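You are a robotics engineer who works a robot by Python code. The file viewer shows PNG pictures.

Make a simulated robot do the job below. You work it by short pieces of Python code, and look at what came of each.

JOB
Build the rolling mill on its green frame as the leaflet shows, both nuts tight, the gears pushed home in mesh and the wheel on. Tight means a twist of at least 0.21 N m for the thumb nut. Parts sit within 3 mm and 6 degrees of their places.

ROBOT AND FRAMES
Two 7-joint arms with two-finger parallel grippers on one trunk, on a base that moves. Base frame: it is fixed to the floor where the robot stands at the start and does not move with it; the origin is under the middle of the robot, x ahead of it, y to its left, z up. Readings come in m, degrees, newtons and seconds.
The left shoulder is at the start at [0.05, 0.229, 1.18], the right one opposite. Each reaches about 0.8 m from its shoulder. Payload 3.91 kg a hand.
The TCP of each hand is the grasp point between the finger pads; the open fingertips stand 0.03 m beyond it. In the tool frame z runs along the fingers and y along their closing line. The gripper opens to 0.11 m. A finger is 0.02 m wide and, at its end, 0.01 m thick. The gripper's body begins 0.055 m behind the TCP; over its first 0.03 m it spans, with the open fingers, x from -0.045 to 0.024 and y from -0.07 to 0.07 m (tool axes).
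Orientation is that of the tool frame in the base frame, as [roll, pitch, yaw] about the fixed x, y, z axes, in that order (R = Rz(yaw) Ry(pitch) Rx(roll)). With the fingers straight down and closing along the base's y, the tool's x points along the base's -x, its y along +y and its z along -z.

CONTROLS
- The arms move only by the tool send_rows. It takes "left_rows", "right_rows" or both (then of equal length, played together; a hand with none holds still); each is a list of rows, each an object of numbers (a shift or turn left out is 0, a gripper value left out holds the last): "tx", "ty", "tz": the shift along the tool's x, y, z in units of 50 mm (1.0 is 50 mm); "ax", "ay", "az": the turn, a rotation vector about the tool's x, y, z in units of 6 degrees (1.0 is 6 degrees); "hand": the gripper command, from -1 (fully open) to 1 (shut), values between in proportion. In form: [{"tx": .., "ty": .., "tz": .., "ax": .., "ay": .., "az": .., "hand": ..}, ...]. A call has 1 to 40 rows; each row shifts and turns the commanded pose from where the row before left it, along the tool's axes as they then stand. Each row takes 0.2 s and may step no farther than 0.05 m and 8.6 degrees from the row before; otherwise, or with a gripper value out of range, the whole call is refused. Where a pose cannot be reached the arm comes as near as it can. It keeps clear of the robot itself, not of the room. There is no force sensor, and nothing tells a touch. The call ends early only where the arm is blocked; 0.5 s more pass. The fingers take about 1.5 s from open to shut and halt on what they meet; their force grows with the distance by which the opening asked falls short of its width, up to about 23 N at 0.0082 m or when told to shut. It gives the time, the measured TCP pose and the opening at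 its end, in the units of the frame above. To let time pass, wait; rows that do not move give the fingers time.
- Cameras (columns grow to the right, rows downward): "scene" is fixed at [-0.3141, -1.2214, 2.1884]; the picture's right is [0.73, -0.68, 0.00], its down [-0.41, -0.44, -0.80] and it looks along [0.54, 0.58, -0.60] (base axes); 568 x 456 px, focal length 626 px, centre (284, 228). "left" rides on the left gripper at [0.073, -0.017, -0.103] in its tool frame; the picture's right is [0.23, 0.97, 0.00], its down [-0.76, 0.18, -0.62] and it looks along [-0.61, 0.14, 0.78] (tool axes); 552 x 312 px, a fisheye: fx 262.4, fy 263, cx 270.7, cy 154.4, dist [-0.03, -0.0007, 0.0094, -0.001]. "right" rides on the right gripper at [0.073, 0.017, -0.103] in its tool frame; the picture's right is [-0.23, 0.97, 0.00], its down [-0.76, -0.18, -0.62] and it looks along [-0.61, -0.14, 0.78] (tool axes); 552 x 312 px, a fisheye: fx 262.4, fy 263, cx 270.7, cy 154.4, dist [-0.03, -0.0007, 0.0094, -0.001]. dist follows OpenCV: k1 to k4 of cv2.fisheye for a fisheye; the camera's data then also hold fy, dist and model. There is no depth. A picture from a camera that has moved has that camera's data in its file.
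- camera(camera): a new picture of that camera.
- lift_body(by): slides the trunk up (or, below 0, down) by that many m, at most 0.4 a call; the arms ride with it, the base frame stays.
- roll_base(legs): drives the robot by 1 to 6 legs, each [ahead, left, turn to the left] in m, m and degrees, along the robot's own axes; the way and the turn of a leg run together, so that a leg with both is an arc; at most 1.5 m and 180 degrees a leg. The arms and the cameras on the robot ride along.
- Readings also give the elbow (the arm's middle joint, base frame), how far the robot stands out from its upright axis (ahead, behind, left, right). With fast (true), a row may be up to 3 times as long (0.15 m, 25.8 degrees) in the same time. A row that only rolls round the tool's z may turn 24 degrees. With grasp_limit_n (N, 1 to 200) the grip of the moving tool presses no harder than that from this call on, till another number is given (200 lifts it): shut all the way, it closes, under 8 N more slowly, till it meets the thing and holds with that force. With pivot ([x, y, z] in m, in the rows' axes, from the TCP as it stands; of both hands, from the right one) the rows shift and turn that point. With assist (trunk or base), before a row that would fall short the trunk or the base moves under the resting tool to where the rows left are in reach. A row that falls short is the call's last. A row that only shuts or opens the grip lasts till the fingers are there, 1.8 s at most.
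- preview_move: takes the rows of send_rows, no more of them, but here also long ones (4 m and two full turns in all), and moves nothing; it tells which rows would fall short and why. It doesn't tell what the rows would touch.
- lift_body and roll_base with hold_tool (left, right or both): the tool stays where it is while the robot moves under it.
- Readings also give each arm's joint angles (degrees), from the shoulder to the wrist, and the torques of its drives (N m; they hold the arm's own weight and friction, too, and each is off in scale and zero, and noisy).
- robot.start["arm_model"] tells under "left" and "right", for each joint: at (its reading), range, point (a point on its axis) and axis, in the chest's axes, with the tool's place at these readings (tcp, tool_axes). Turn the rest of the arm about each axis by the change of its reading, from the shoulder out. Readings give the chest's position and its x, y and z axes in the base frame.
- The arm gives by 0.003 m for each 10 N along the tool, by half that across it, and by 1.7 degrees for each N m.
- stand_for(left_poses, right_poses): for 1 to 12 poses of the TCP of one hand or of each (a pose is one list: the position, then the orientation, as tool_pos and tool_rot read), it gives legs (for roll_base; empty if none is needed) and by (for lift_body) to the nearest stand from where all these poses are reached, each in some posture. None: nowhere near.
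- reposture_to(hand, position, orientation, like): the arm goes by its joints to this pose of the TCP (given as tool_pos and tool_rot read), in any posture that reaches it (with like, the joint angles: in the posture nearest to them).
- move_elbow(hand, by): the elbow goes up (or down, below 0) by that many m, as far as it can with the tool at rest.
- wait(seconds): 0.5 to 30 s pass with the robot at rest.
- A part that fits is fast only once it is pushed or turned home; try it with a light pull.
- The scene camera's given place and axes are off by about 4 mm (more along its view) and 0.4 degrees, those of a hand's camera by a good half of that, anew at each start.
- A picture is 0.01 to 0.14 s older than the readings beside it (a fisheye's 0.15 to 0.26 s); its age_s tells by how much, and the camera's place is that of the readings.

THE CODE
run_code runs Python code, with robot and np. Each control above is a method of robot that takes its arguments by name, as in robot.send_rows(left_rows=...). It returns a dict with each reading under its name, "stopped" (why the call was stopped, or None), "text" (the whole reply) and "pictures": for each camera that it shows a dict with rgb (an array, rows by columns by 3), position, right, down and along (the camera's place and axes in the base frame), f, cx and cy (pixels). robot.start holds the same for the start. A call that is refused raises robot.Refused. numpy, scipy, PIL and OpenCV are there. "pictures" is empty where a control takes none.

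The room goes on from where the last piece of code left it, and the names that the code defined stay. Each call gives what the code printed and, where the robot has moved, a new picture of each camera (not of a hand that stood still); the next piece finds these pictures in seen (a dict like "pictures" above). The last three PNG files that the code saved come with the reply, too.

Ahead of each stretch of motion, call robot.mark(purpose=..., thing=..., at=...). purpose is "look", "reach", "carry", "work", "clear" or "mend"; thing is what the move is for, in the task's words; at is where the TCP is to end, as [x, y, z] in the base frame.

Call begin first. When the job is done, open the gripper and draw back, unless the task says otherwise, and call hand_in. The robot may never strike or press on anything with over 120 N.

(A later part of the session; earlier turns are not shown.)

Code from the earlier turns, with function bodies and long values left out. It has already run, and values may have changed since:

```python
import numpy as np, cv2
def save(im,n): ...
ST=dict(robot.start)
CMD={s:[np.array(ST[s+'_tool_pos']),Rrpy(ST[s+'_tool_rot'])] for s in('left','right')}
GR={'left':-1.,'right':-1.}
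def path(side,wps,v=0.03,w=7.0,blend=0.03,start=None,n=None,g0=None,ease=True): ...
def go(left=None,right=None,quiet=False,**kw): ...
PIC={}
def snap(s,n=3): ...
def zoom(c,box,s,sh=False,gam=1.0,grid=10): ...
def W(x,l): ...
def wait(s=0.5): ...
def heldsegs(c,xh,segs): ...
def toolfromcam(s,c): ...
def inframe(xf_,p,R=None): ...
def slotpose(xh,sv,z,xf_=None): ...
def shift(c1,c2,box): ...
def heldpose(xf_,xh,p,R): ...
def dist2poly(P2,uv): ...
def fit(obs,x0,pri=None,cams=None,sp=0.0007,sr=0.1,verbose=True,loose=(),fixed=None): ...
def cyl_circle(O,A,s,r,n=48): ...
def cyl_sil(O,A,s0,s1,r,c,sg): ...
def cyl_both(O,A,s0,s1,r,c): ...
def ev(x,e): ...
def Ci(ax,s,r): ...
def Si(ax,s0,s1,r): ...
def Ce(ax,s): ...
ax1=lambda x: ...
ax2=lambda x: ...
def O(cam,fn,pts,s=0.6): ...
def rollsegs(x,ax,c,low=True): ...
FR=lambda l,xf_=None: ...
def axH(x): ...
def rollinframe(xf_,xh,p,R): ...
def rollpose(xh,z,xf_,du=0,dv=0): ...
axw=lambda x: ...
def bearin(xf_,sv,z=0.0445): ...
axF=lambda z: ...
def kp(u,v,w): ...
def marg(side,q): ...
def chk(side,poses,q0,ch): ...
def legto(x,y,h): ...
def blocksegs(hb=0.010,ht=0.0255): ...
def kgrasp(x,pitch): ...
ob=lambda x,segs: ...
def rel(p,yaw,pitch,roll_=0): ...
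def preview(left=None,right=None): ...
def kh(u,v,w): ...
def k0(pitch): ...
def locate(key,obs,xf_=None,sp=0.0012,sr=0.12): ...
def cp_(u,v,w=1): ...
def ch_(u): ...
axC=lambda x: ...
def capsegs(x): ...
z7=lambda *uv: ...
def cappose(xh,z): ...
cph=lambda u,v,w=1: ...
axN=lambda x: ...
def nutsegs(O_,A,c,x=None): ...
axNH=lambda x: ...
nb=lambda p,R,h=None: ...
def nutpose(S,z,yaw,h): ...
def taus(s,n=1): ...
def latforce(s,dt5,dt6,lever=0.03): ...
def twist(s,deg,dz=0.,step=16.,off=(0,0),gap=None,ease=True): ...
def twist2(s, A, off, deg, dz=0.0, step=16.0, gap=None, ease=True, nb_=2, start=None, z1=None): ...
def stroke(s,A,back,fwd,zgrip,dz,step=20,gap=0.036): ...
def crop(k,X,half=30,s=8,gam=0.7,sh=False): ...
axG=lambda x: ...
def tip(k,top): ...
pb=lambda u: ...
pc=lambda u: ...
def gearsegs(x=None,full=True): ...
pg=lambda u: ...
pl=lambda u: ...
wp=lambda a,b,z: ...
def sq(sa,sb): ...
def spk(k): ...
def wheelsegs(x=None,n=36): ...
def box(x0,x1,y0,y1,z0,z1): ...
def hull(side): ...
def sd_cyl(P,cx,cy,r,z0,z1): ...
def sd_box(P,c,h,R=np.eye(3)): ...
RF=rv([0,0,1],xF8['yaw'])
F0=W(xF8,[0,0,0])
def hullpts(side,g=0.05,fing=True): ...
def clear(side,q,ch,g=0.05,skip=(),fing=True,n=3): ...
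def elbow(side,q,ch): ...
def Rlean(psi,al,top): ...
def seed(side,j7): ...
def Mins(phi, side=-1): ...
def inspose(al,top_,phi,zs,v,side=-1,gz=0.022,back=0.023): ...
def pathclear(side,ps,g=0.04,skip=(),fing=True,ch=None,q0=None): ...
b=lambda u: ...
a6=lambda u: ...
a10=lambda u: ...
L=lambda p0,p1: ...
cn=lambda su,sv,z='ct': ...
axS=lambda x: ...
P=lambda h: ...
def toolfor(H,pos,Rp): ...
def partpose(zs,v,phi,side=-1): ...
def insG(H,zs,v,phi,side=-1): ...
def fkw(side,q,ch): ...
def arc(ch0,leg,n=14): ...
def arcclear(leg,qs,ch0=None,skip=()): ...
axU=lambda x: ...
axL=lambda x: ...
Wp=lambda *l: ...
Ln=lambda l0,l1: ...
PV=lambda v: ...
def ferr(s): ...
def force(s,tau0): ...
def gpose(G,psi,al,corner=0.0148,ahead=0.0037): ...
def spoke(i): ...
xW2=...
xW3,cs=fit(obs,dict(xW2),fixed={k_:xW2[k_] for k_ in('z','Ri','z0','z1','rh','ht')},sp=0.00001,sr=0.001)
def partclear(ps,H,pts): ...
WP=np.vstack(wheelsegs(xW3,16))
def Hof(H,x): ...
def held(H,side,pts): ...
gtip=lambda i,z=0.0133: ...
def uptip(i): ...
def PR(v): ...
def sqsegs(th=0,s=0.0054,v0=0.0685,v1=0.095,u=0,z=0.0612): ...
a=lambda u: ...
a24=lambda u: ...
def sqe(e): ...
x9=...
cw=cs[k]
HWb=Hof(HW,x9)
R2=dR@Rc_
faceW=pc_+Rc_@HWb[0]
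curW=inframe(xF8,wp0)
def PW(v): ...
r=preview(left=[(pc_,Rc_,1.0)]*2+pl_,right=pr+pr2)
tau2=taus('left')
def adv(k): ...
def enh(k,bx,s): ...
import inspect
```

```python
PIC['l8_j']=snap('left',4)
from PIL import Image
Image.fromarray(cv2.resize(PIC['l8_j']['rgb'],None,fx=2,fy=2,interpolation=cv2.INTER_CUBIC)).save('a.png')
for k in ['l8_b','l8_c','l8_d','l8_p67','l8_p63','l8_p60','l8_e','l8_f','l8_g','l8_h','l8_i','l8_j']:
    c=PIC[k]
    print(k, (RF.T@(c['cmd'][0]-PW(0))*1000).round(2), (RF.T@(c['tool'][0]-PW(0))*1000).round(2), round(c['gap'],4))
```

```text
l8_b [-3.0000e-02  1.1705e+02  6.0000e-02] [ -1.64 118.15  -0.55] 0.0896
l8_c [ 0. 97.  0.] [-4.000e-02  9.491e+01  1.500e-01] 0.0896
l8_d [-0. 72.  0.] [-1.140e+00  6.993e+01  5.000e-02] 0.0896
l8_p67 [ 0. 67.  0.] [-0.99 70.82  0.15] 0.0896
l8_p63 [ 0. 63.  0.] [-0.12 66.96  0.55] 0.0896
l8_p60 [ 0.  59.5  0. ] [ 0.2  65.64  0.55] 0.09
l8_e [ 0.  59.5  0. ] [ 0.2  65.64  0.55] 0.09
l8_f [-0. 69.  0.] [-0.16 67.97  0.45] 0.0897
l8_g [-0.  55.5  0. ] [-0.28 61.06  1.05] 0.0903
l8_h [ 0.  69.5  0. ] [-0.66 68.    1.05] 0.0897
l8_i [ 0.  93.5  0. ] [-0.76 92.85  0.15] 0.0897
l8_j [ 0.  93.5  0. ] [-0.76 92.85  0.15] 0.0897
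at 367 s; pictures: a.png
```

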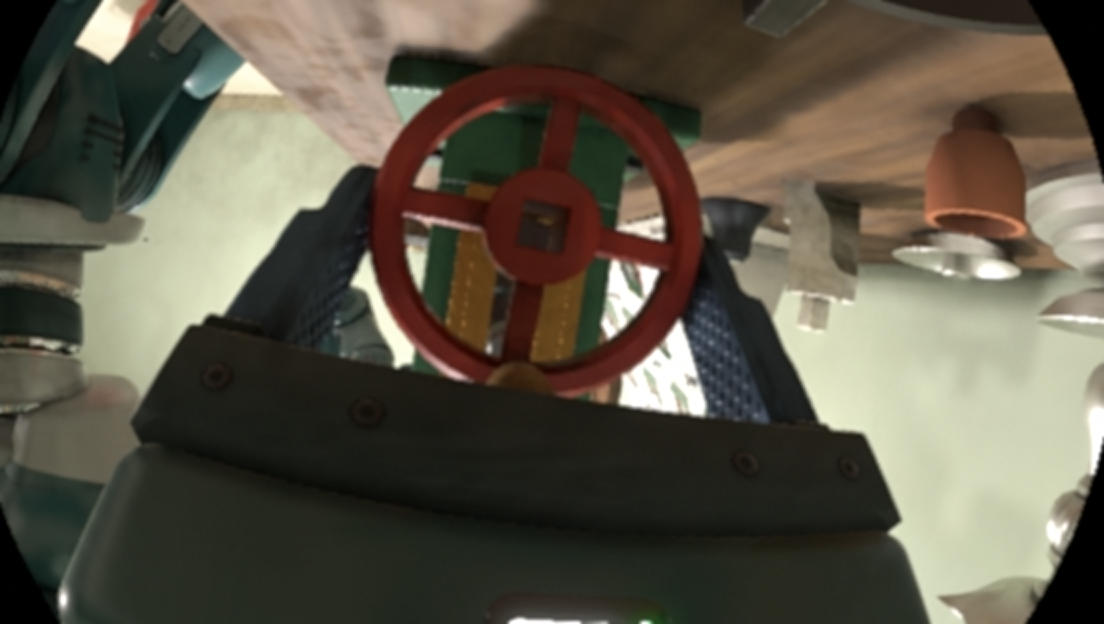

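```python
bx=(240,82,304,146)
row=[zoom(PIC[k],bx,8,gam=0.7) for k in ['l8_c','l8_j']]
row2=[enh(k,bx,8) for k in ['l8_c','l8_j']]
save(np.vstack([np.hstack(row),np.hstack(row2)]),'a.png')
row=[zoom(PIC[k],bx,6,gam=0.7) for k in ['l8_d','l8_e','l8_f']]
row2=[zoom(PIC[k],bx,6,gam=0.7) for k in ['l8_g','l8_h','l8_j']]
save(np.vstack([np.hstack(row),np.hstack(row2)]),'b.png')
for k in ['l8_d','l8_e','l8_f','l8_g','l8_h','l8_j']:
    print(k,shift(PIC['l8_c'],PIC[k],(195,92,245,112)),shift(PIC['l8_c'],PIC[k],(300,112,350,140)),shift(PIC['l8_c'],PIC[k],(262,30,300,84)))
```

```text
l8_d (array([-1.09, -0.73]), 0.848) (array([3.51, 0.83]), 0.727) (array([-0.35, -1.63]), 0.472)
l8_e (array([-2.16, -0.83]), 0.754) (array([2.62, 0.43]), 0.695) (array([-0.15, -2.25]), 0.451)
l8_f (array([-2.25, -1.4 ]), 0.783) (array([3.79, 0.45]), 0.738) (array([ 0.4 , -2.94]), 0.469)
l8_g (array([-3.02, -2.38]), 0.76) (array([ 4.83, -0.51]), 0.687) (array([ 1.37, -5.64]), 0.401)
l8_h (array([-2.37, -2.57]), 0.877) (array([ 5.41, -0.32]), 0.81) (array([ 1.69, -6.34]), 0.42)
l8_j (array([-0.41, -1.58]), 0.954) (array([ 2.36, -1.02]), 0.948) (array([ 2.3 , -4.32]), 0.753)
at 367 s; pictures: a.png, b.png
```

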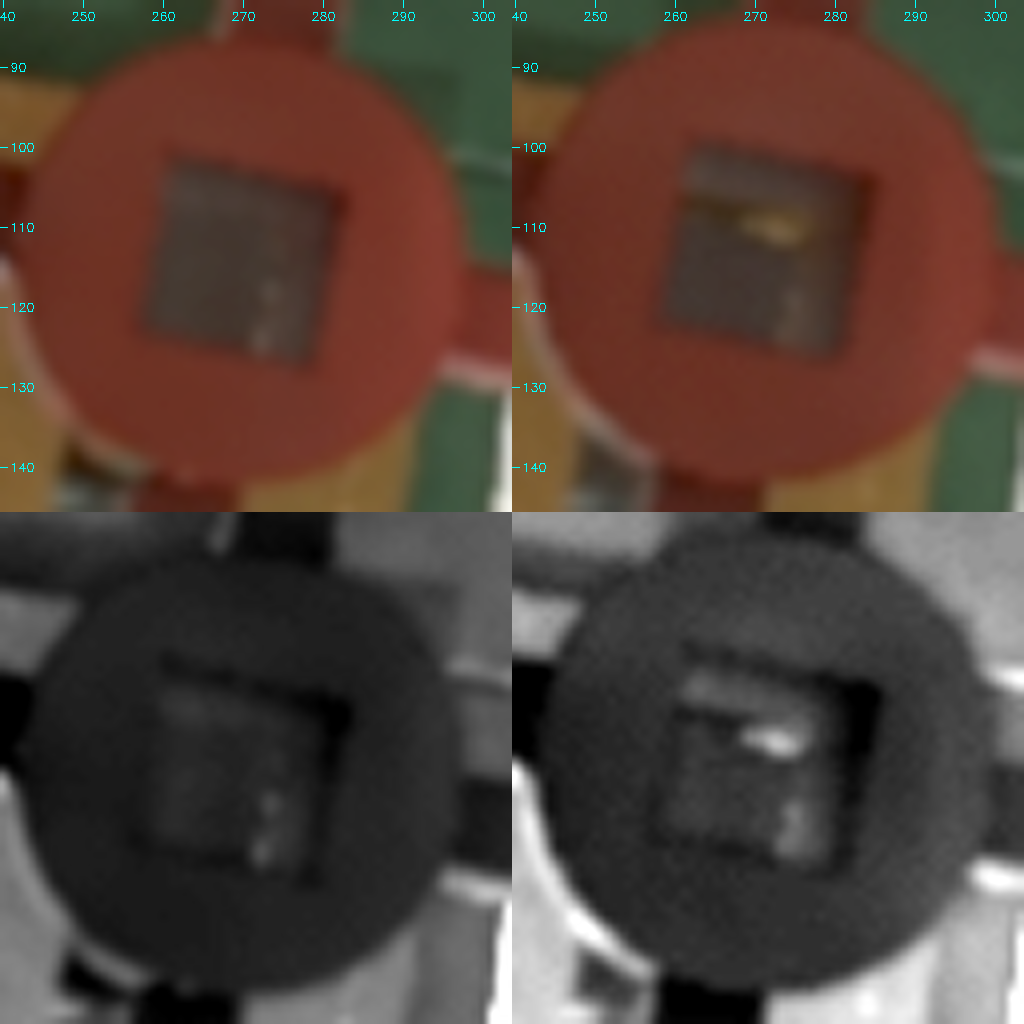

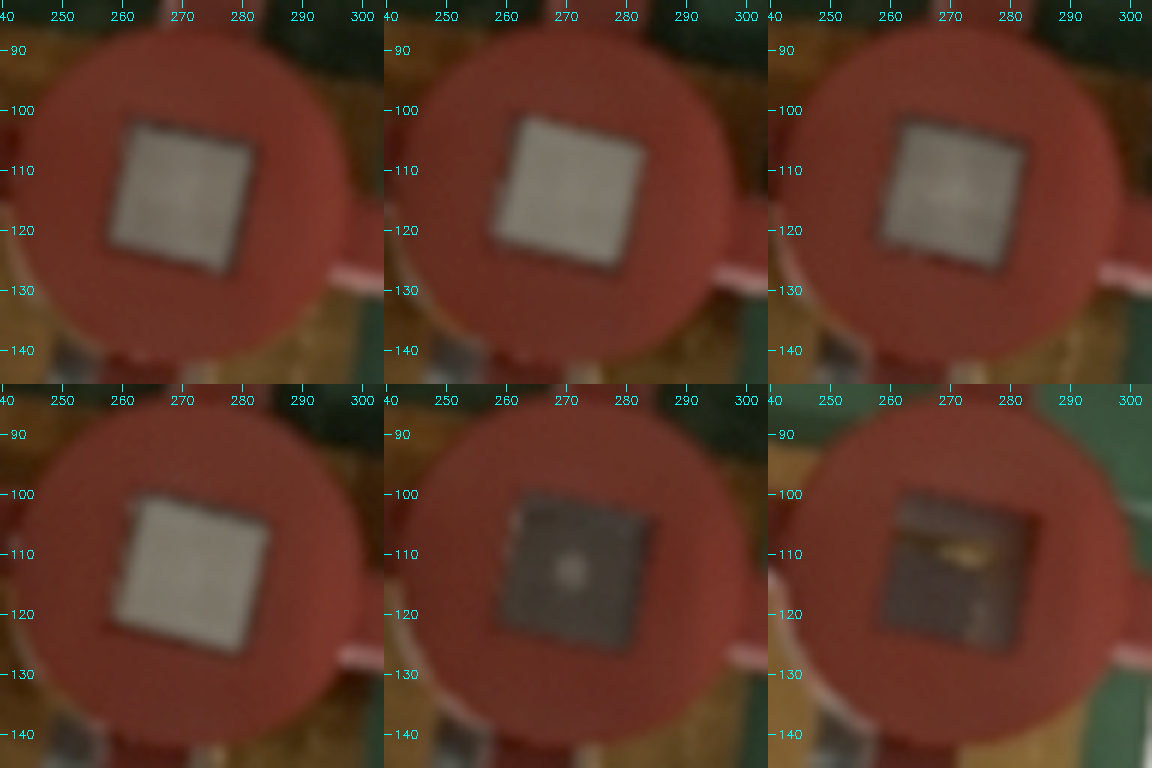

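```python
print(list(PIC.keys()))
PIC['r8_h']=snap('right',4)
save(cv2.resize(PIC['r8_h']['rgb'],None,fx=2,fy=2,interpolation=cv2.INTER_CUBIC),'a.png')
bx=(230,20,370,130)
save(np.hstack([zoom(PIC[k],bx,5,gam=0.8) for k in ['r8_e','r8_h']]),'b.png')
import os; print(os.getcwd(), sorted(os.listdir('.'))[:100])
```

```text
['lf1', 'lf2', 'r_a', 'r_b', 'l_b', 's_b', 'r_c', 'r_c2', 's_c', 'r_d', 's_d', 'r_e', 'r_f0', 'r_f1', 'r_g', 'l_g', 'r_h', 'l_h', 's_h', 'r_i', 'l_i', 'r_j', 'r_k', 'l_k', 'r_l', 'l_l', 'r_m', 'l_m', 'l_n', 'l_o', 'l_p', 'l_q', 'l_r', 'l_s', 'l_s2', 'l_t', 'l_u', 'r_u', 'l_v', 'l_w', 'r_w', 'l_x', 'r_x', 'r_y', 'l_y', 'l_z', 'r_z', 'l2_s', 'l2_t', 'l2_v', 'r2_v', 'l2_w', 'r2_w', 'l3_a', 'r3_a', 'l3_b', 'r3_b', 'l3_c', 'r3_c', 'l3_d', 'r3_d', 'l3_e', 'r3_e', 'r3_f', 'r3_g', 'l3_g', 'l3_h', 'r3_h', 'l3_i', 'r3_i', 'l3_j', 'r3_j', 'r3_k', 'r3_l', 'l3_l', 'r4_a', 'l4_a', 'r4_b', 'r4_c', 'l4_c', 'r4_d', 'l4_d', 's4_a', 'r4_e', 'r4_f', 'r4_g', 'r4_h', 'r4_i', 'l5_a', 'r5_a', 'l5_b', 'l5_c', 'l5_d', 'r5_d', 'l5_e', 'l5_f', 'l5_g', 'l5_h', 'l5_i', 'l5_j', 'l5_k', 'l5_l', 'l6_a', 'l6_b', 'l6_c', 'l6_d', 'r6_d', 'l6_e', 'l6_f', 'l6_g', 'l6_h', 'l6_i', 'l6_j', 'r7_a', 'l7_a', 'r7_b', 'l7_b', 'r7_c', 'l7_c', 'l7_d', 'l7_e', 'l7_f', 'r7_f', 'r8_a', 'l8_a', 'r8_b', 'r8_p66', 'r8_p62', 'r8_p58', 'r8_c', 'r8_d', 'l8_b', 'l8_c', 'r8_e', 'l8_d', 'l8_p67', 'l8_p63', 'l8_p60', 'l8_e', 'l8_f', 'l8_g', 'l8_h', 'r8_f', 'l8_i', 'r8_g', 'l8_j']
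/workdir/runs/start0 ['.link', '.mark', '.new', '.shown', 'a.png', 'b.png', 'c.png', 'now.json', 'pics', 'printed.txt']
at 367 s; pictures: a.png, b.png
```

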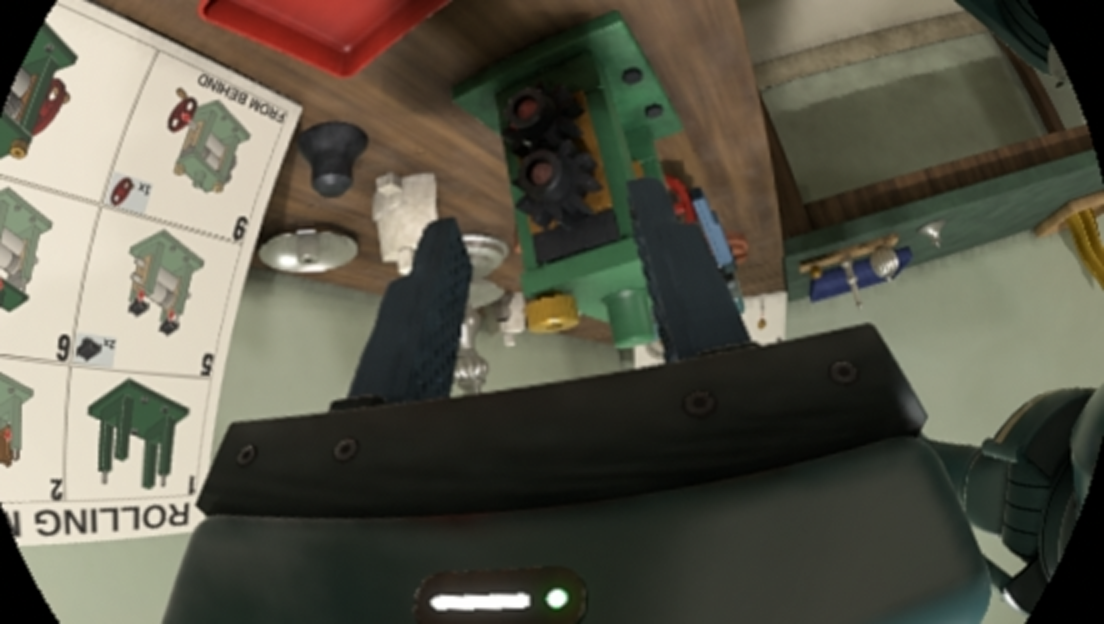

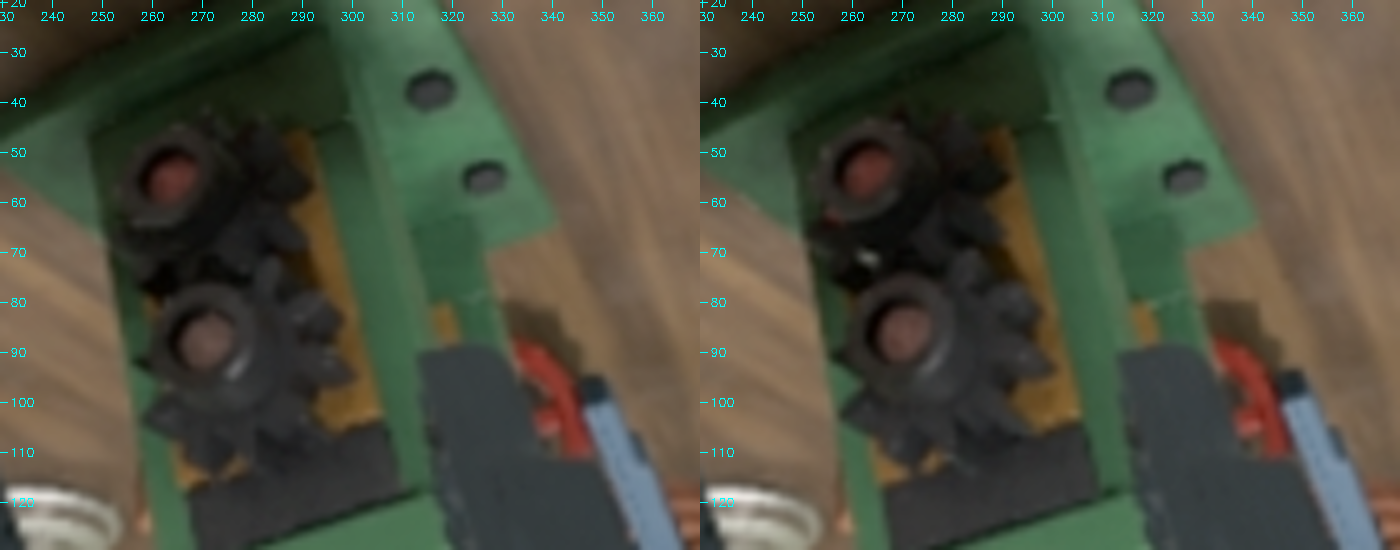

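```python
g=[k for k in globals() if not k.startswith('_')]
print(g[-140:])
for k in ['r8_b','r8_p66','r8_p62','r8_p58','r8_c','r8_d']:
    c=PIC[k]; print(k,(RF.T@(c['tool'][0]-c['cmd'][0])*1000).round(2),(RF.T@(c['cmd'][0]-F0)*1000).round(1),round(c['gap'],4))
print(HWb, faceW, curW)
ims=[cv2.resize(PIC[k]['rgb'],None,fx=1.3,fy=1.3,interpolation=cv2.INTER_CUBIC) for k in ['l7_a','l7_b','l7_c','l7_d','l7_e','l7_f']]
save(np.vstack([np.hstack(ims[0:2]),np.hstack(ims[2:4]),np.hstack(ims[4:6])]),'a.png')
```

```text
['a10', 'L', 'cn', 'axS', 'x', 'A', 'map_coordinates', 'u0', 'u1', 's_', 'g', 'h', 'St', 'nbw', 'dxy', 'pc_', 'h0', 'zg', 'tot', 'stp', 'RG', 'dG', 'pG', 'ps1', 'xG2', 'gP', 'gR', 'HG2', 'toolfor', 'partpose', 'insG', 'fkw', 'M1', 'arc', 'arcclear', 'qi', 'qc', 'pm', 'Rm', 'sidesegs', 'axU', 'axL', 'Wp', 'Ln', 'xs', 'gp', 'gRw', 'S', 'cur', 'pT2', 'RT2', 'gp2', 'p0G', 'R0G', 'v0', 'PV', 'ferr', 'force', 'tau0', 'F', 'G1', 'gpose', 'W1', 'pn', 'qe', 'mids', 'pG1', 'RG1', 'HG1', 'cd', 'u', 'RW', 'qq', 'pW', 'RWh', 'full', 'spoke', 'i', 'us', 'xW2', 'hd', 'xW3', 'HW', 'M2', 'partclear', 'WP', 'GP', 'pw', 'Rw', 'cl4', 'Hof', 'held', 'gtip', 'uptip', 'o0', 'H0', 'Hp', 'x8', 'HG1b', 'tx', 'th1', 'Mu', 'axd', 'ax0', 'dR', 'face0', 'PR', 'tau1', 'vh', 'ks', 'Xe', 'sqsegs', 'bot', 'bx', 'a24', 'hh', 'sqe', 'sgn', 'x9', 'cw', 'HWb', 'wp0', 'wRw', 'phw', 'faceW', 'curW', 'PW', 'pe', 'pr2', 'cm', 'wface', 'Rpart', 'tau2', 'e0', 'vw', 'adv', 'enh', 'row', 'row2', 'os']
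r8_b [-0.11  0.25  0.31] [   0.7 -116.8   76.1] 0.0235
r8_p66 [-0.12 -2.65  0.81] [   0.7 -110.8   76.1] 0.0235
r8_p62 [ 1.19 -4.82  0.31] [   0.7 -106.8   76.1] 0.0236
r8_p58 [ 1.2  -8.72  0.31] [   0.7 -102.8   76.1] 0.0234
r8_c [ 1.2  -8.72  0.31] [   0.7 -102.8   76.1] 0.0234
r8_d [1.09 1.78 0.11] [   0.7 -113.5   76.1] 0.0234
(array([-0.00800459,  0.00035665,  0.03902826]), array([[-0.82354759, -0.00145022,  0.56724533],
       [-0.00724007,  0.99994215, -0.00795494],
       [-0.56720098, -0.01065817, -0.82351045]])) [0.58901094 0.42941827 0.86021705] [-0.00042809  0.11739145  0.06006111]
at 367 s; pictures: a.png
```

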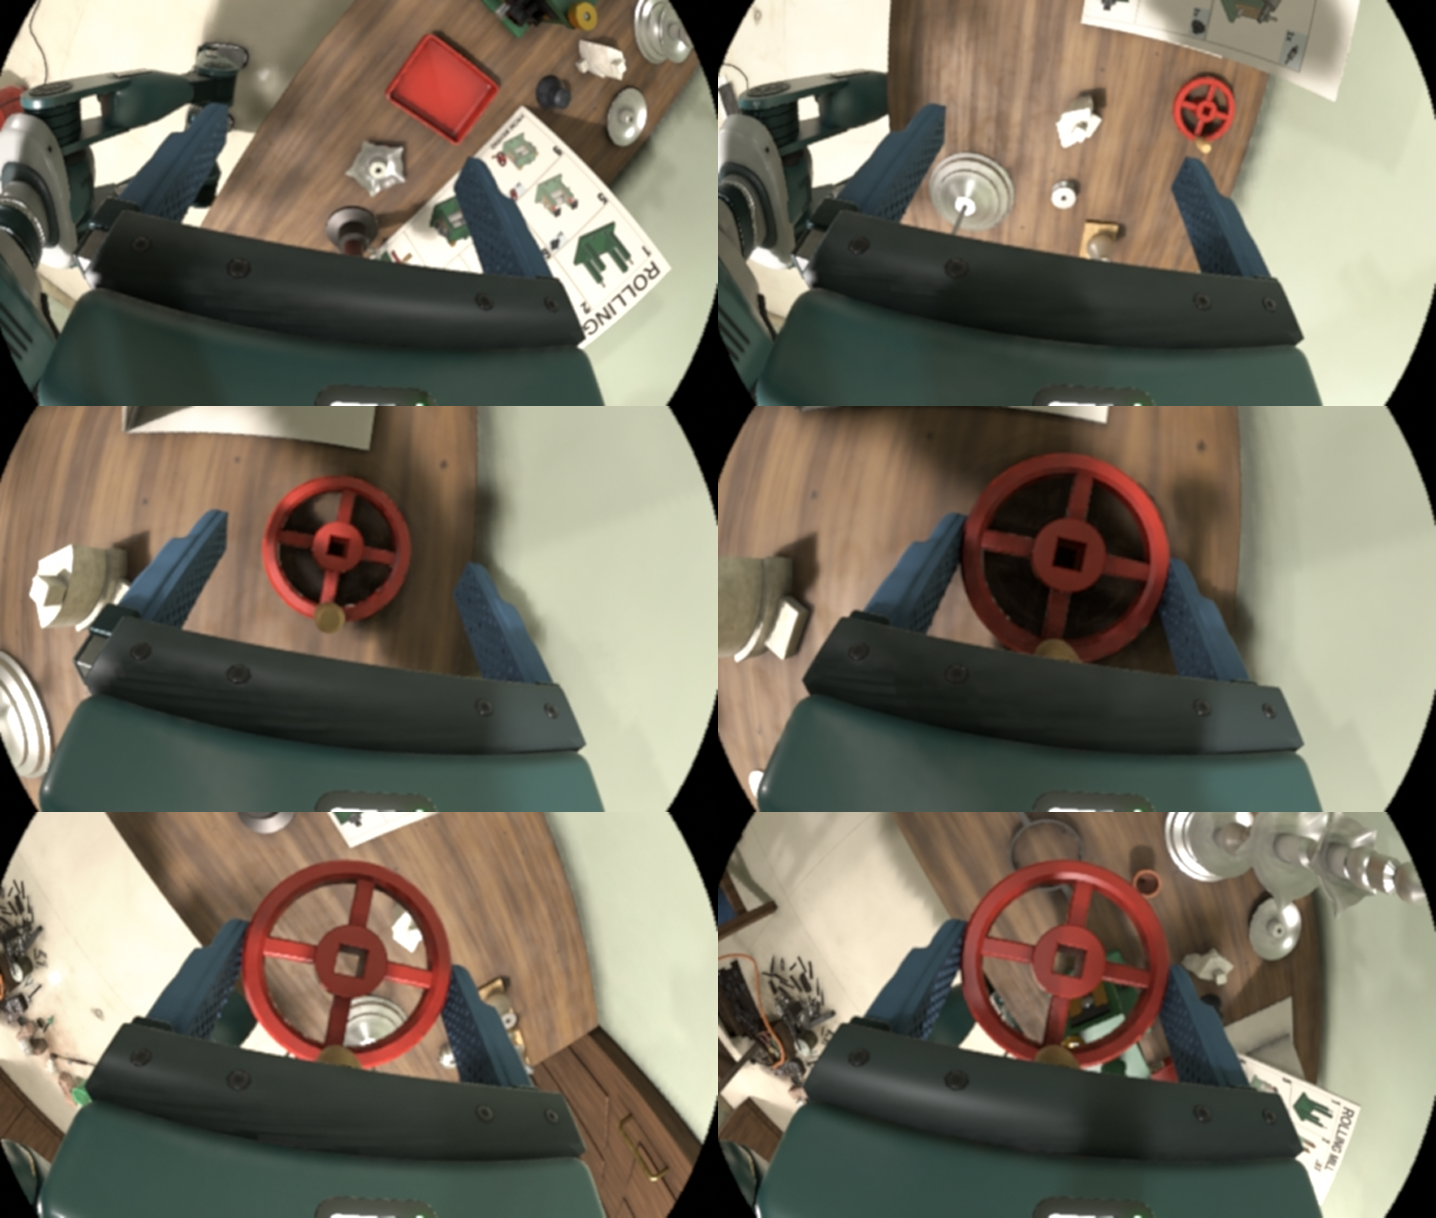

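```python
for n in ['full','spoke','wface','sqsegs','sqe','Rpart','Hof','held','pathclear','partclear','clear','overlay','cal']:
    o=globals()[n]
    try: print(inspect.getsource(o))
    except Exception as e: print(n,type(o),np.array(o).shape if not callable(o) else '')
W=np.array(WP); print(W.shape); r=np.hypot(W[:,0],W[:,1]); print(sorted(set(zip(r.round(3),W[:,2].round(4)))))
print(xW2,xW3,cw, x9)
```

```text
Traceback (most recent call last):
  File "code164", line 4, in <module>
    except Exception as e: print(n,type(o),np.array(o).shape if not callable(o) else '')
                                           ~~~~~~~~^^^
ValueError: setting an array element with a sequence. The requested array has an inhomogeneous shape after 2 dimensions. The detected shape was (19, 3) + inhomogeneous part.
at 367 s; pictures: none, as the robot has not moved
```

```python
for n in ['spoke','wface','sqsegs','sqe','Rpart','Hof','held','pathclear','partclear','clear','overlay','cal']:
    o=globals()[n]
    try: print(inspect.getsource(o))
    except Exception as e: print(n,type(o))
W=np.array(WP); print(W.shape); r=np.hypot(W[:,0],W[:,1]); print(sorted(set(zip(r.round(3).tolist(),W[:,2].round(4).tolist()))))
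print(xW2,xW3,cw, x9)
```

```text
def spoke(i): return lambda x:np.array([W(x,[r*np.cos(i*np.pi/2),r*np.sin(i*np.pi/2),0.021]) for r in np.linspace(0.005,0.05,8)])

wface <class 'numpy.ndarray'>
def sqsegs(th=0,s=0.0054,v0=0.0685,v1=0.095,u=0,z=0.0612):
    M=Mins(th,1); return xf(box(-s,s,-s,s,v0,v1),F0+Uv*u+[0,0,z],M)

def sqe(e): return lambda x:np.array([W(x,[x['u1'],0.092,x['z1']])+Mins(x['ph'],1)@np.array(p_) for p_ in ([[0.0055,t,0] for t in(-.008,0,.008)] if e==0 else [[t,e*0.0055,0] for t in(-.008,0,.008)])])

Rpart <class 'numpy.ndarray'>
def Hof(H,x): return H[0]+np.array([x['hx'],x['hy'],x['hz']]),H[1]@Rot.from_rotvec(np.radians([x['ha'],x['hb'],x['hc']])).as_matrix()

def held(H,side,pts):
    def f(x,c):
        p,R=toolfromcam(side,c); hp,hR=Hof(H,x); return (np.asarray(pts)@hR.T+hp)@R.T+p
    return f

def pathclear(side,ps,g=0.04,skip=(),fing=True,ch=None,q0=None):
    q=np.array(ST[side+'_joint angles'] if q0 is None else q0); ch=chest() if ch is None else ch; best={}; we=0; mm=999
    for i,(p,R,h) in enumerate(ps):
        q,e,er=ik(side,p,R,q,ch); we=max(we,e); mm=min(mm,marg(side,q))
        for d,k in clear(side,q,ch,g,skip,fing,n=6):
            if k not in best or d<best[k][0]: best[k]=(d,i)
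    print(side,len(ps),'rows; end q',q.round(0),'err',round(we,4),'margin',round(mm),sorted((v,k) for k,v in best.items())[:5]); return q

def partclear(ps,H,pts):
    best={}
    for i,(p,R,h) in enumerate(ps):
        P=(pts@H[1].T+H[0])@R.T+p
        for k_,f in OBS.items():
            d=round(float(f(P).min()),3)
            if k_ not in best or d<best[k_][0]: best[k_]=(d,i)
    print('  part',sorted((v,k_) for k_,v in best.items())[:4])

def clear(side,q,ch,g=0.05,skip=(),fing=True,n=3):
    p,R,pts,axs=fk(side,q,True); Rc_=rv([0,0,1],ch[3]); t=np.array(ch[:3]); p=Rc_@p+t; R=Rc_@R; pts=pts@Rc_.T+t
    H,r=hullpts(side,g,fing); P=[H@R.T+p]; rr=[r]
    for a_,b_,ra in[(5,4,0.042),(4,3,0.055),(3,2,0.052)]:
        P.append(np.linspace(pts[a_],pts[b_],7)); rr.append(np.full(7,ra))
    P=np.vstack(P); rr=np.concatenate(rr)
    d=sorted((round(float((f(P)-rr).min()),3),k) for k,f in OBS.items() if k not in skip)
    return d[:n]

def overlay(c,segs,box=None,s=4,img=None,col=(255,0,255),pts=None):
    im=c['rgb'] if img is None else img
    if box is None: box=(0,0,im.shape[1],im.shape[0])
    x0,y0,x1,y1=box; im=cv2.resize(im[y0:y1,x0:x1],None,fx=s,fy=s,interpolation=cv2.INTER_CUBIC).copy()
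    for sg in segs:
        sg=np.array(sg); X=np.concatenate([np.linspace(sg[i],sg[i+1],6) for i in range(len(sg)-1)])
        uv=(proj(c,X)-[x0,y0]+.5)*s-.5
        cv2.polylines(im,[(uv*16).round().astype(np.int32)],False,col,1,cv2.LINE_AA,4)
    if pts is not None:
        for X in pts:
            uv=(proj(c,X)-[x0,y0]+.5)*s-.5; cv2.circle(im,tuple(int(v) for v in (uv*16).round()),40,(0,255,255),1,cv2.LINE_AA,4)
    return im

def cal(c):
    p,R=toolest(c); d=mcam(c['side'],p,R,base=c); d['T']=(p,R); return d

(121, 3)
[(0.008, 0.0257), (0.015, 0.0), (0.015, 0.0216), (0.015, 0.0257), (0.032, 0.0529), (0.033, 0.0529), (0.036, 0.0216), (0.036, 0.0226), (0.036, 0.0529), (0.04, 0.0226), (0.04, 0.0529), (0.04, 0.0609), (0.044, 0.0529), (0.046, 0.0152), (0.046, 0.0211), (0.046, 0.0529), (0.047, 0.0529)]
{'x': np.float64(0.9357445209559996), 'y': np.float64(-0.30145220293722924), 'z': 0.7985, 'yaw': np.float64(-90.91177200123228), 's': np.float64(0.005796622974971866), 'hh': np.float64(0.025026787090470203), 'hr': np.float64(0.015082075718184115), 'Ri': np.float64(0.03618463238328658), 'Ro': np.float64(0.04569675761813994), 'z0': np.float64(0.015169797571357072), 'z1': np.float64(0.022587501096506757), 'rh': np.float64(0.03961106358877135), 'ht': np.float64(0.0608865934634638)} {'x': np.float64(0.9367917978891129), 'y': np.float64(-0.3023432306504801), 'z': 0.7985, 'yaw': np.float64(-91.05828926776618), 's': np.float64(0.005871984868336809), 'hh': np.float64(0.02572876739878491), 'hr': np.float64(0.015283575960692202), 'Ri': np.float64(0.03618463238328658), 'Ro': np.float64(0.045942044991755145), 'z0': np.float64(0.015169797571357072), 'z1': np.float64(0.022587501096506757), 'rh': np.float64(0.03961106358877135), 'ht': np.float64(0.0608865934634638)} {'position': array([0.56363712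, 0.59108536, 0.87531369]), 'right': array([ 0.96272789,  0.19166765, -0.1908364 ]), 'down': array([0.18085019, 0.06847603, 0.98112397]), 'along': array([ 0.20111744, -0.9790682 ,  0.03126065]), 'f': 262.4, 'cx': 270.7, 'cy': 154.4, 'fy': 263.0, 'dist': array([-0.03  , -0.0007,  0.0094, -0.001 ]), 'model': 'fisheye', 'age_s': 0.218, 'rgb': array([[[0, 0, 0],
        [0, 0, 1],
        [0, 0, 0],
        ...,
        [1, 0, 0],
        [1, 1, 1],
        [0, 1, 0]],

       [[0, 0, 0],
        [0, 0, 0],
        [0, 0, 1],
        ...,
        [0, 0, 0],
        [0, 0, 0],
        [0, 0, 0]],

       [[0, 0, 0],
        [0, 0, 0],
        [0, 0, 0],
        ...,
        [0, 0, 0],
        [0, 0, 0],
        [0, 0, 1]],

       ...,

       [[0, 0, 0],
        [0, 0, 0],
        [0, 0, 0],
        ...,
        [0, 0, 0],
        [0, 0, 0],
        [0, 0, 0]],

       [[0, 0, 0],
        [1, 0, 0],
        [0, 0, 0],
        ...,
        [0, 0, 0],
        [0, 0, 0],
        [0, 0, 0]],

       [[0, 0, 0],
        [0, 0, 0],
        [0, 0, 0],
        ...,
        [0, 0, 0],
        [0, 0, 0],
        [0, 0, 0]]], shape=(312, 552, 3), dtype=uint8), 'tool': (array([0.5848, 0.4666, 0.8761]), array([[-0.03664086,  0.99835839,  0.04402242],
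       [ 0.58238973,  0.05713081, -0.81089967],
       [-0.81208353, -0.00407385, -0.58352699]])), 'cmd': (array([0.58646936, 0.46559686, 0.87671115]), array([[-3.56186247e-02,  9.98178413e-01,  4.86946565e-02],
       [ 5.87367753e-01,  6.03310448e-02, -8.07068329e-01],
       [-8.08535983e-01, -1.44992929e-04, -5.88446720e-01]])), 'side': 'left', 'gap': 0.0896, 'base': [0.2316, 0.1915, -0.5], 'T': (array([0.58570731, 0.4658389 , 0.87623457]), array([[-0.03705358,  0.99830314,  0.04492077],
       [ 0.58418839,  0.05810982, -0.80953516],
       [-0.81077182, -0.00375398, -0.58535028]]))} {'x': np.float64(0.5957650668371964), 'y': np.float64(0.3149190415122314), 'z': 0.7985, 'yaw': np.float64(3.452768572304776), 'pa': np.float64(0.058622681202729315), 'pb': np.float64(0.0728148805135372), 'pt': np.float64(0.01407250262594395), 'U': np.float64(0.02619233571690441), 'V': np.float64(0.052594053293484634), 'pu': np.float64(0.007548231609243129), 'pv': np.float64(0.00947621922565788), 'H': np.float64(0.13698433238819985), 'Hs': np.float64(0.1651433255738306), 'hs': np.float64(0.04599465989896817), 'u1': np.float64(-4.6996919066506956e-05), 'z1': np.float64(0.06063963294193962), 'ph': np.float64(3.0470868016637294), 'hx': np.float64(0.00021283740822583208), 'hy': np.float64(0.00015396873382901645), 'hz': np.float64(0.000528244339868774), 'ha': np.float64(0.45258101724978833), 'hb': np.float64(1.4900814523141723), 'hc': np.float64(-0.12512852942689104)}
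at 367 s; pictures: none, as the robot has not moved
```

```python
def redmask(k):
    im=PIC[k]['rgb'].astype(np.float32); return (im[...,0]-0.5*(im[...,1]+im[...,2]))/(im.sum(2)+30)
def wscale(k,ref='l8_c'):
    a=redmask(ref); b=redmask(k)
    m=np.zeros(a.shape,np.uint8); cv2.circle(m,(268,117),90,255,-1); m[175:]=0; cv2.circle(m,(270,113),18,0,-1)
    a=np.clip(a,0.17,0.27); b=np.clip(b,0.17,0.27)
    M=np.eye(2,3,dtype=np.float32)
    cc,M=cv2.findTransformECC(a,b,M,cv2.MOTION_AFFINE,(3,200,1e-7),m,5)
    c=M@np.array([270,113.5,1])-[270,113.5]
    return round(cc,3),np.round([M[0,0],M[1,1]],4),c.round(2)
for k in ['l8_d','l8_p67','l8_p63','l8_p60','l8_e','l8_f','l8_g','l8_h','l8_j']:
    try: a=adv(k)
    except Exception as e: a=None
    im=PIC[k]['rgb'].astype(float)
    sq=im[106:121,264:277].mean((0,1)); hb=im[130:136,262:274].mean((0,1))
    print(k,'adv',a,wscale(k),'sq/hub',round(sq[1]/hb[0],3))
bx=(252,95,290,133)
save(np.vstack([np.hstack([zoom(PIC[k],bx,9,grid=0) for k in ks_]) for ks_ in (['l8_d','l8_p67','l8_p63'],['l8_e','l8_f','l8_g'])]),'a.png')
```

```text
l8_d adv -3.96 (0.948, array([1.0026, 0.9956], dtype=float32), array([ 0.09, -0.37])) sq/hub 1.061
l8_p67 adv -3.03 (0.942, array([1.0024, 0.995 ], dtype=float32), array([ 0.11, -0.44])) sq/hub 1.241
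l8_p63 adv -1.3 (0.932, array([1.0035, 0.9942], dtype=float32), array([ 0.09, -0.53])) sq/hub 1.198
l8_p60 adv -0.01 (0.926, array([1.0065, 0.9973], dtype=float32), array([ 0.23, -0.72])) sq/hub 1.257
l8_e adv 0.01 (0.926, array([1.0066, 0.997 ], dtype=float32), array([ 0.23, -0.72])) sq/hub 1.26
l8_f adv -0.67 (0.937, array([1.0116, 1.0041], dtype=float32), array([ 0.47, -0.95])) sq/hub 1.017
l8_g adv 3.98 (0.922, array([1.0379, 1.0262], dtype=float32), array([ 1.41, -1.8 ])) sq/hub 1.277
l8_h adv -0.59 (0.953, array([1.0435, 1.035 ], dtype=float32), array([ 1.53, -1.82])) sq/hub 0.511
l8_j adv None (0.985, array([1.0406, 1.0415], dtype=float32), array([ 1.46, -1.55])) sq/hub 0.428
at 367 s; pictures: a.png
```

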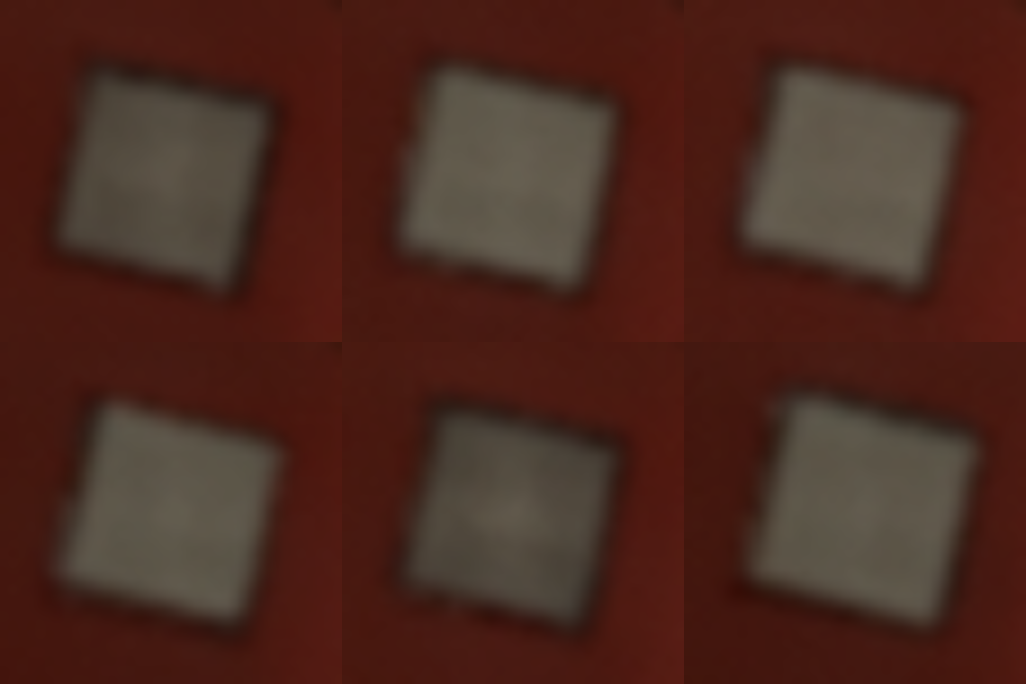

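```python
dW=RF@np.array([-0.0001,0,0.0007])
def PW2(v): return PW(v)+dW
robot.mark(purpose='mend',thing='wheel',at=PW2(0.059).tolist())
go(left=path('left',[(PW2(0.0898),R2)],n=2,ease=False))
PIC['l8_k']=snap('left',4)
print(ferr('left'),force('left',tau2))
bx=(248,90,296,138)
row=[zoom(PIC[k],bx,8,gam=0.7) for k in ['l8_c','l8_j','l8_k']]
row2=[enh(k,(252,96,290,134),10)[:380,:380] for k in ['l8_c','l8_j','l8_k']]
row2=[cv2.copyMakeBorder(r_,2,2,2,2,0) for r_ in row2]
save(np.vstack([np.hstack(row),np.hstack(row2)]),'a.png')
```

```text
left t 367.5 pos [0.5855 0.4381 0.8774] err mm [-2.5 -0.3  0. ] rot err [-0.02 -0.1  -0.07] gap 0.0897 
   q [77.8, 78.4, -114.7, 107.6, -31.4, 41.3, 73.2] tau [11.83, 3.57, 8.75, 2.8, 1.23, 0.49, 0.09]
   chest [0.2294, 0.1902, 1.1816] base [0.2316, 0.1914, -0.5]
[-2.6 -0.1  0. ] [-0.2  0.8  0.5]
at 368 s; pictures: scene, left, a.png
```

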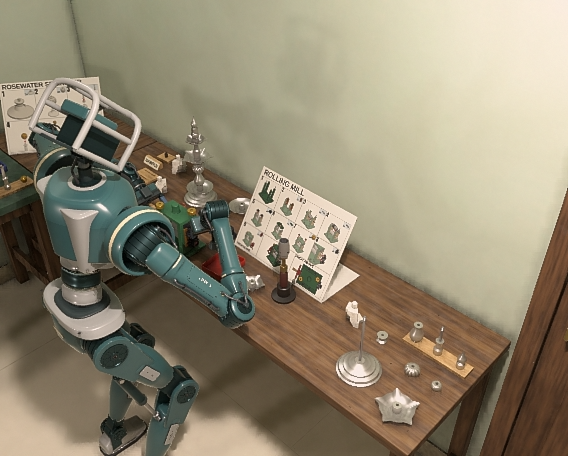

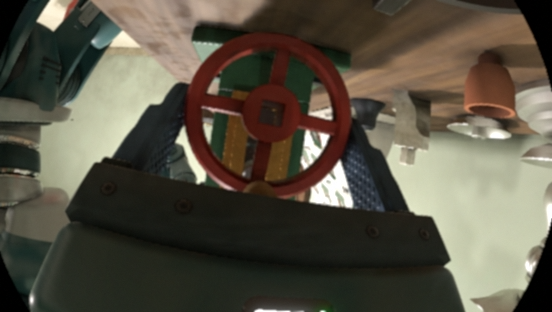

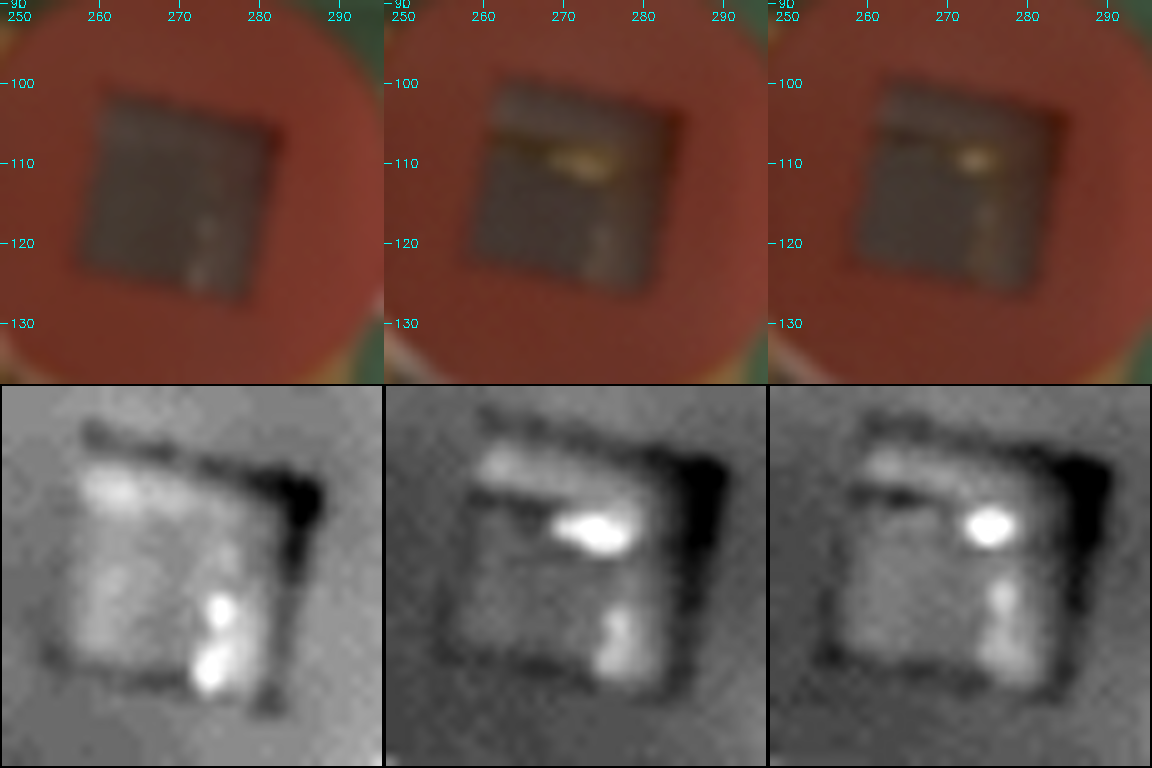

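```python
bxs=[(192,26,215,56),(330,52,353,76),(436,52,520,120),(385,86,432,168),(90,15,130,52)]
for k in ['l8_j','l8_k']:
    print(k,[shift(PIC['l8_c'],PIC[k],b) for b in bxs])
print('j->k',[shift(PIC['l8_j'],PIC['l8_k'],b) for b in bxs], wscale('l8_k'))
bx=(185,20,360,200)
save(np.hstack([zoom(PIC[k],bx,4,gam=0.7) for k in ['l8_c','l8_k']]),'a.png')
```

```text
l8_j [(array([-1.15, -0.94]), 0.987), (array([6.46, 1.  ]), 0.958), (array([3.91, 0.57]), 0.993), (array([1.38, 0.7 ]), 0.992), (array([-0.74, -0.27]), 0.999)]
l8_k [(array([-1.86, -2.29]), 0.996), (array([ 4.77, -1.07]), 0.974), (array([ 5.96, -0.15]), 0.975), (array([1.91, 0.26]), 0.984), (array([-1.45, -0.6 ]), 0.998)]
j->k [(array([-0.61, -1.27]), 0.99), (array([-0.48, -1.29]), 0.993), (array([ 2.06, -0.8 ]), 0.981), (array([ 0.47, -0.46]), 0.994), (array([-0.72, -0.37]), 0.999)] (0.987, array([1.0413, 1.0405], dtype=float32), array([ 1.42, -1.59]))
at 368 s; pictures: a.png
```

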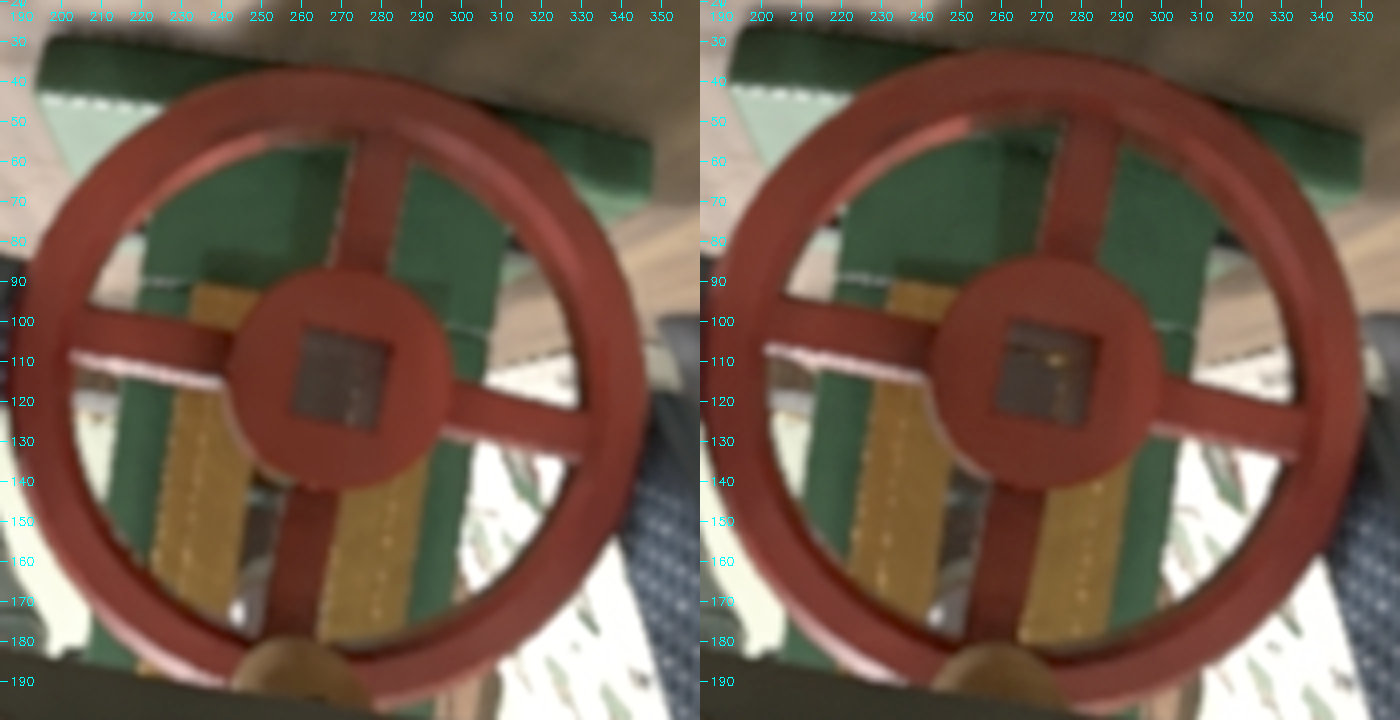

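```python
dW=RF@np.array([-0.0004,0,0.0010])
go(left=path('left',[(PW2(0.0880),R2),(PW2(0.080),R2)],n=4,ease=False,blend=0.0),quiet=True)
Fw=force('left',tau2); print('entry',ferr('left'),Fw)
PIC['l8_l']=snap('left',2); print(wscale('l8_l'))
def ratio(k):
    im=PIC[k]['rgb'].astype(float); return round(im[106:121,264:277,1].mean()/im[130:136,262:274,0].mean(),3)
if abs(Fw[1])<5.5 and ferr('left')[1]<2.5:
    go(left=path('left',[(PW2(0.0625),R2)],v=0.005),quiet=True)
    PIC['l8_m']=snap('left',3); print('at stop',ferr('left'),force('left',tau2),adv('l8_m'),ratio('l8_m'),wscale('l8_m'))
bx=(248,90,296,138)
save(np.hstack([zoom(PIC[k],bx,8,gam=0.7) for k in ['l8_l','l8_m'] if k in PIC]),'a.png')
```

```text
entry [-0.4 -0.6 -1.1] [-1.3 -2.9 -0.7]
(0.986, array([1.0414, 1.0404], dtype=float32), array([ 1.52, -1.73]))
at stop [ 0.  -1.6  0.9] [-2.1 -2.3  1. ] 3.58 1.082 (0.926, array([1.0429, 1.0359], dtype=float32), array([ 1.6 , -1.98]))
at 370 s; pictures: scene, left, a.png
```

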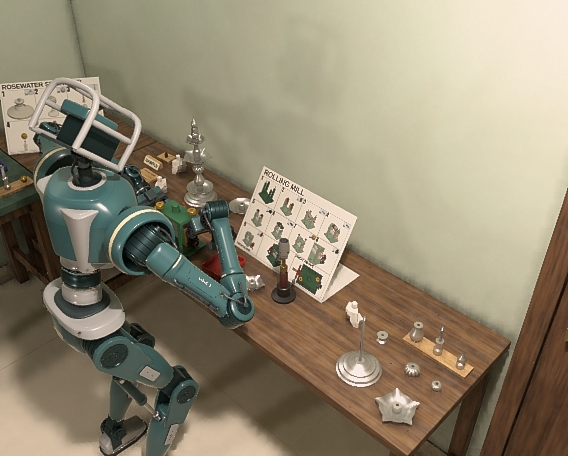

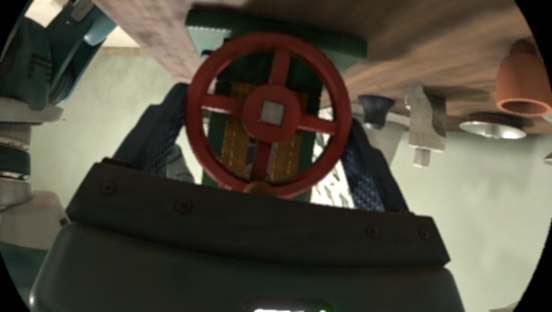

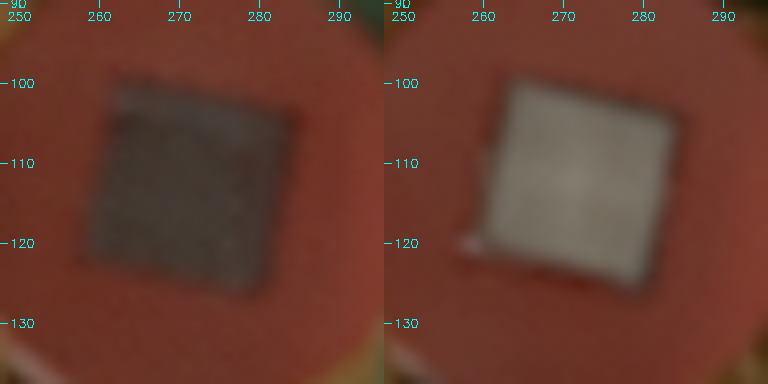

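```python
robot.mark(purpose='work',thing='wheel',at=PW2(0.055).tolist())
go(left=path('left',[(PW2(0.055),R2)],n=3,ease=False),quiet=True)
PIC['l8_n']=snap('left',2); PIC['r8_i']=snap('right',2)
print('pressed',ferr('left'),force('left',tau2),adv('l8_n'),ratio('l8_n'),wscale('l8_n'),ST['left_finger_gap'])
print([shift(PIC['r8_h'],PIC['r8_i'],b) for b in [(254,44,280,68),(259,76,285,100),(305,28,335,62)]])
bx=(248,90,296,138)
save(np.hstack([zoom(PIC[k],bx,8,gam=0.7) for k in ['l8_m','l8_n','l8_g']]),'a.png')
```

```text
pressed [-0.   5.4  0.9] [ -0.1 -15.1  -0.1] 4.69 1.299 (0.921, array([1.045 , 1.0329], dtype=float32), array([ 1.67, -2.05])) 0.0897
[(array([-0.66, -0.2 ]), 0.959), (array([-0.39, -0.42]), 0.981), (array([-0.2 , -0.22]), 0.988)]
at 371 s; pictures: scene, a.png
```

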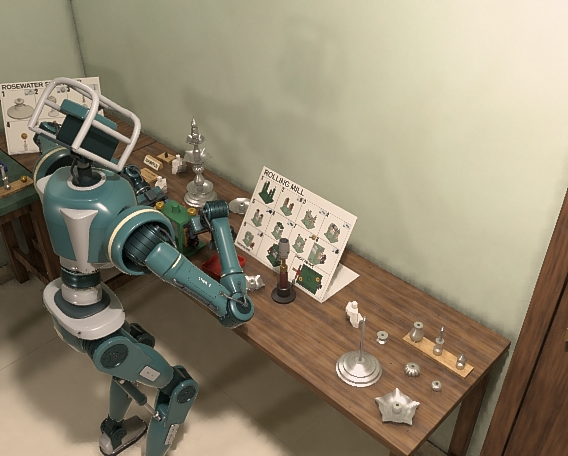

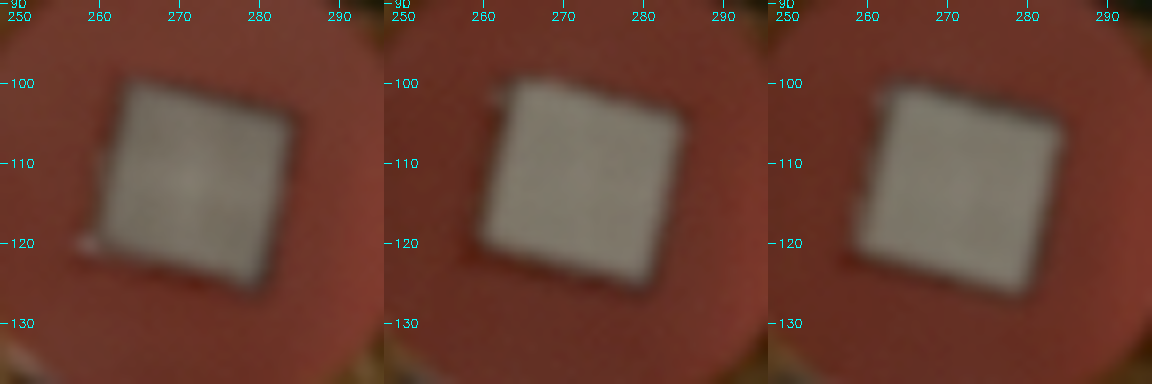

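```python
robot.mark(purpose='work',thing='wheel',at=PW2(0.0636).tolist())
go(left=path('left',[(PW2(0.0636),R2)],n=3,ease=False),quiet=True)
PIC['l8_o']=snap('left',3); PIC['r8_j']=snap('right',2)
print('pull',ferr('left'),force('left',tau2),adv('l8_o'),ratio('l8_o'),wscale('l8_o'),ST['left_finger_gap'])
print([shift(PIC['r8_h'],PIC['r8_j'],b) for b in [(254,44,280,68),(259,76,285,100),(305,28,335,62)]])
save(np.hstack([zoom(PIC[k],bx,8,gam=0.7) for k in ['l8_m','l8_n','l8_o']]),'a.png')
```

```text
pull [ 0.1 -2.3  0.8] [-0.9  0.2  0.4] 5.12 1.287 (0.92, array([1.0473, 1.034 ], dtype=float32), array([ 1.79, -2.12])) 0.0897
[(array([0.46, 0.24]), 0.981), (array([0.43, 0.25]), 0.975), (array([0.24, 0.17]), 0.988)]
at 372 s; pictures: scene, a.png
```

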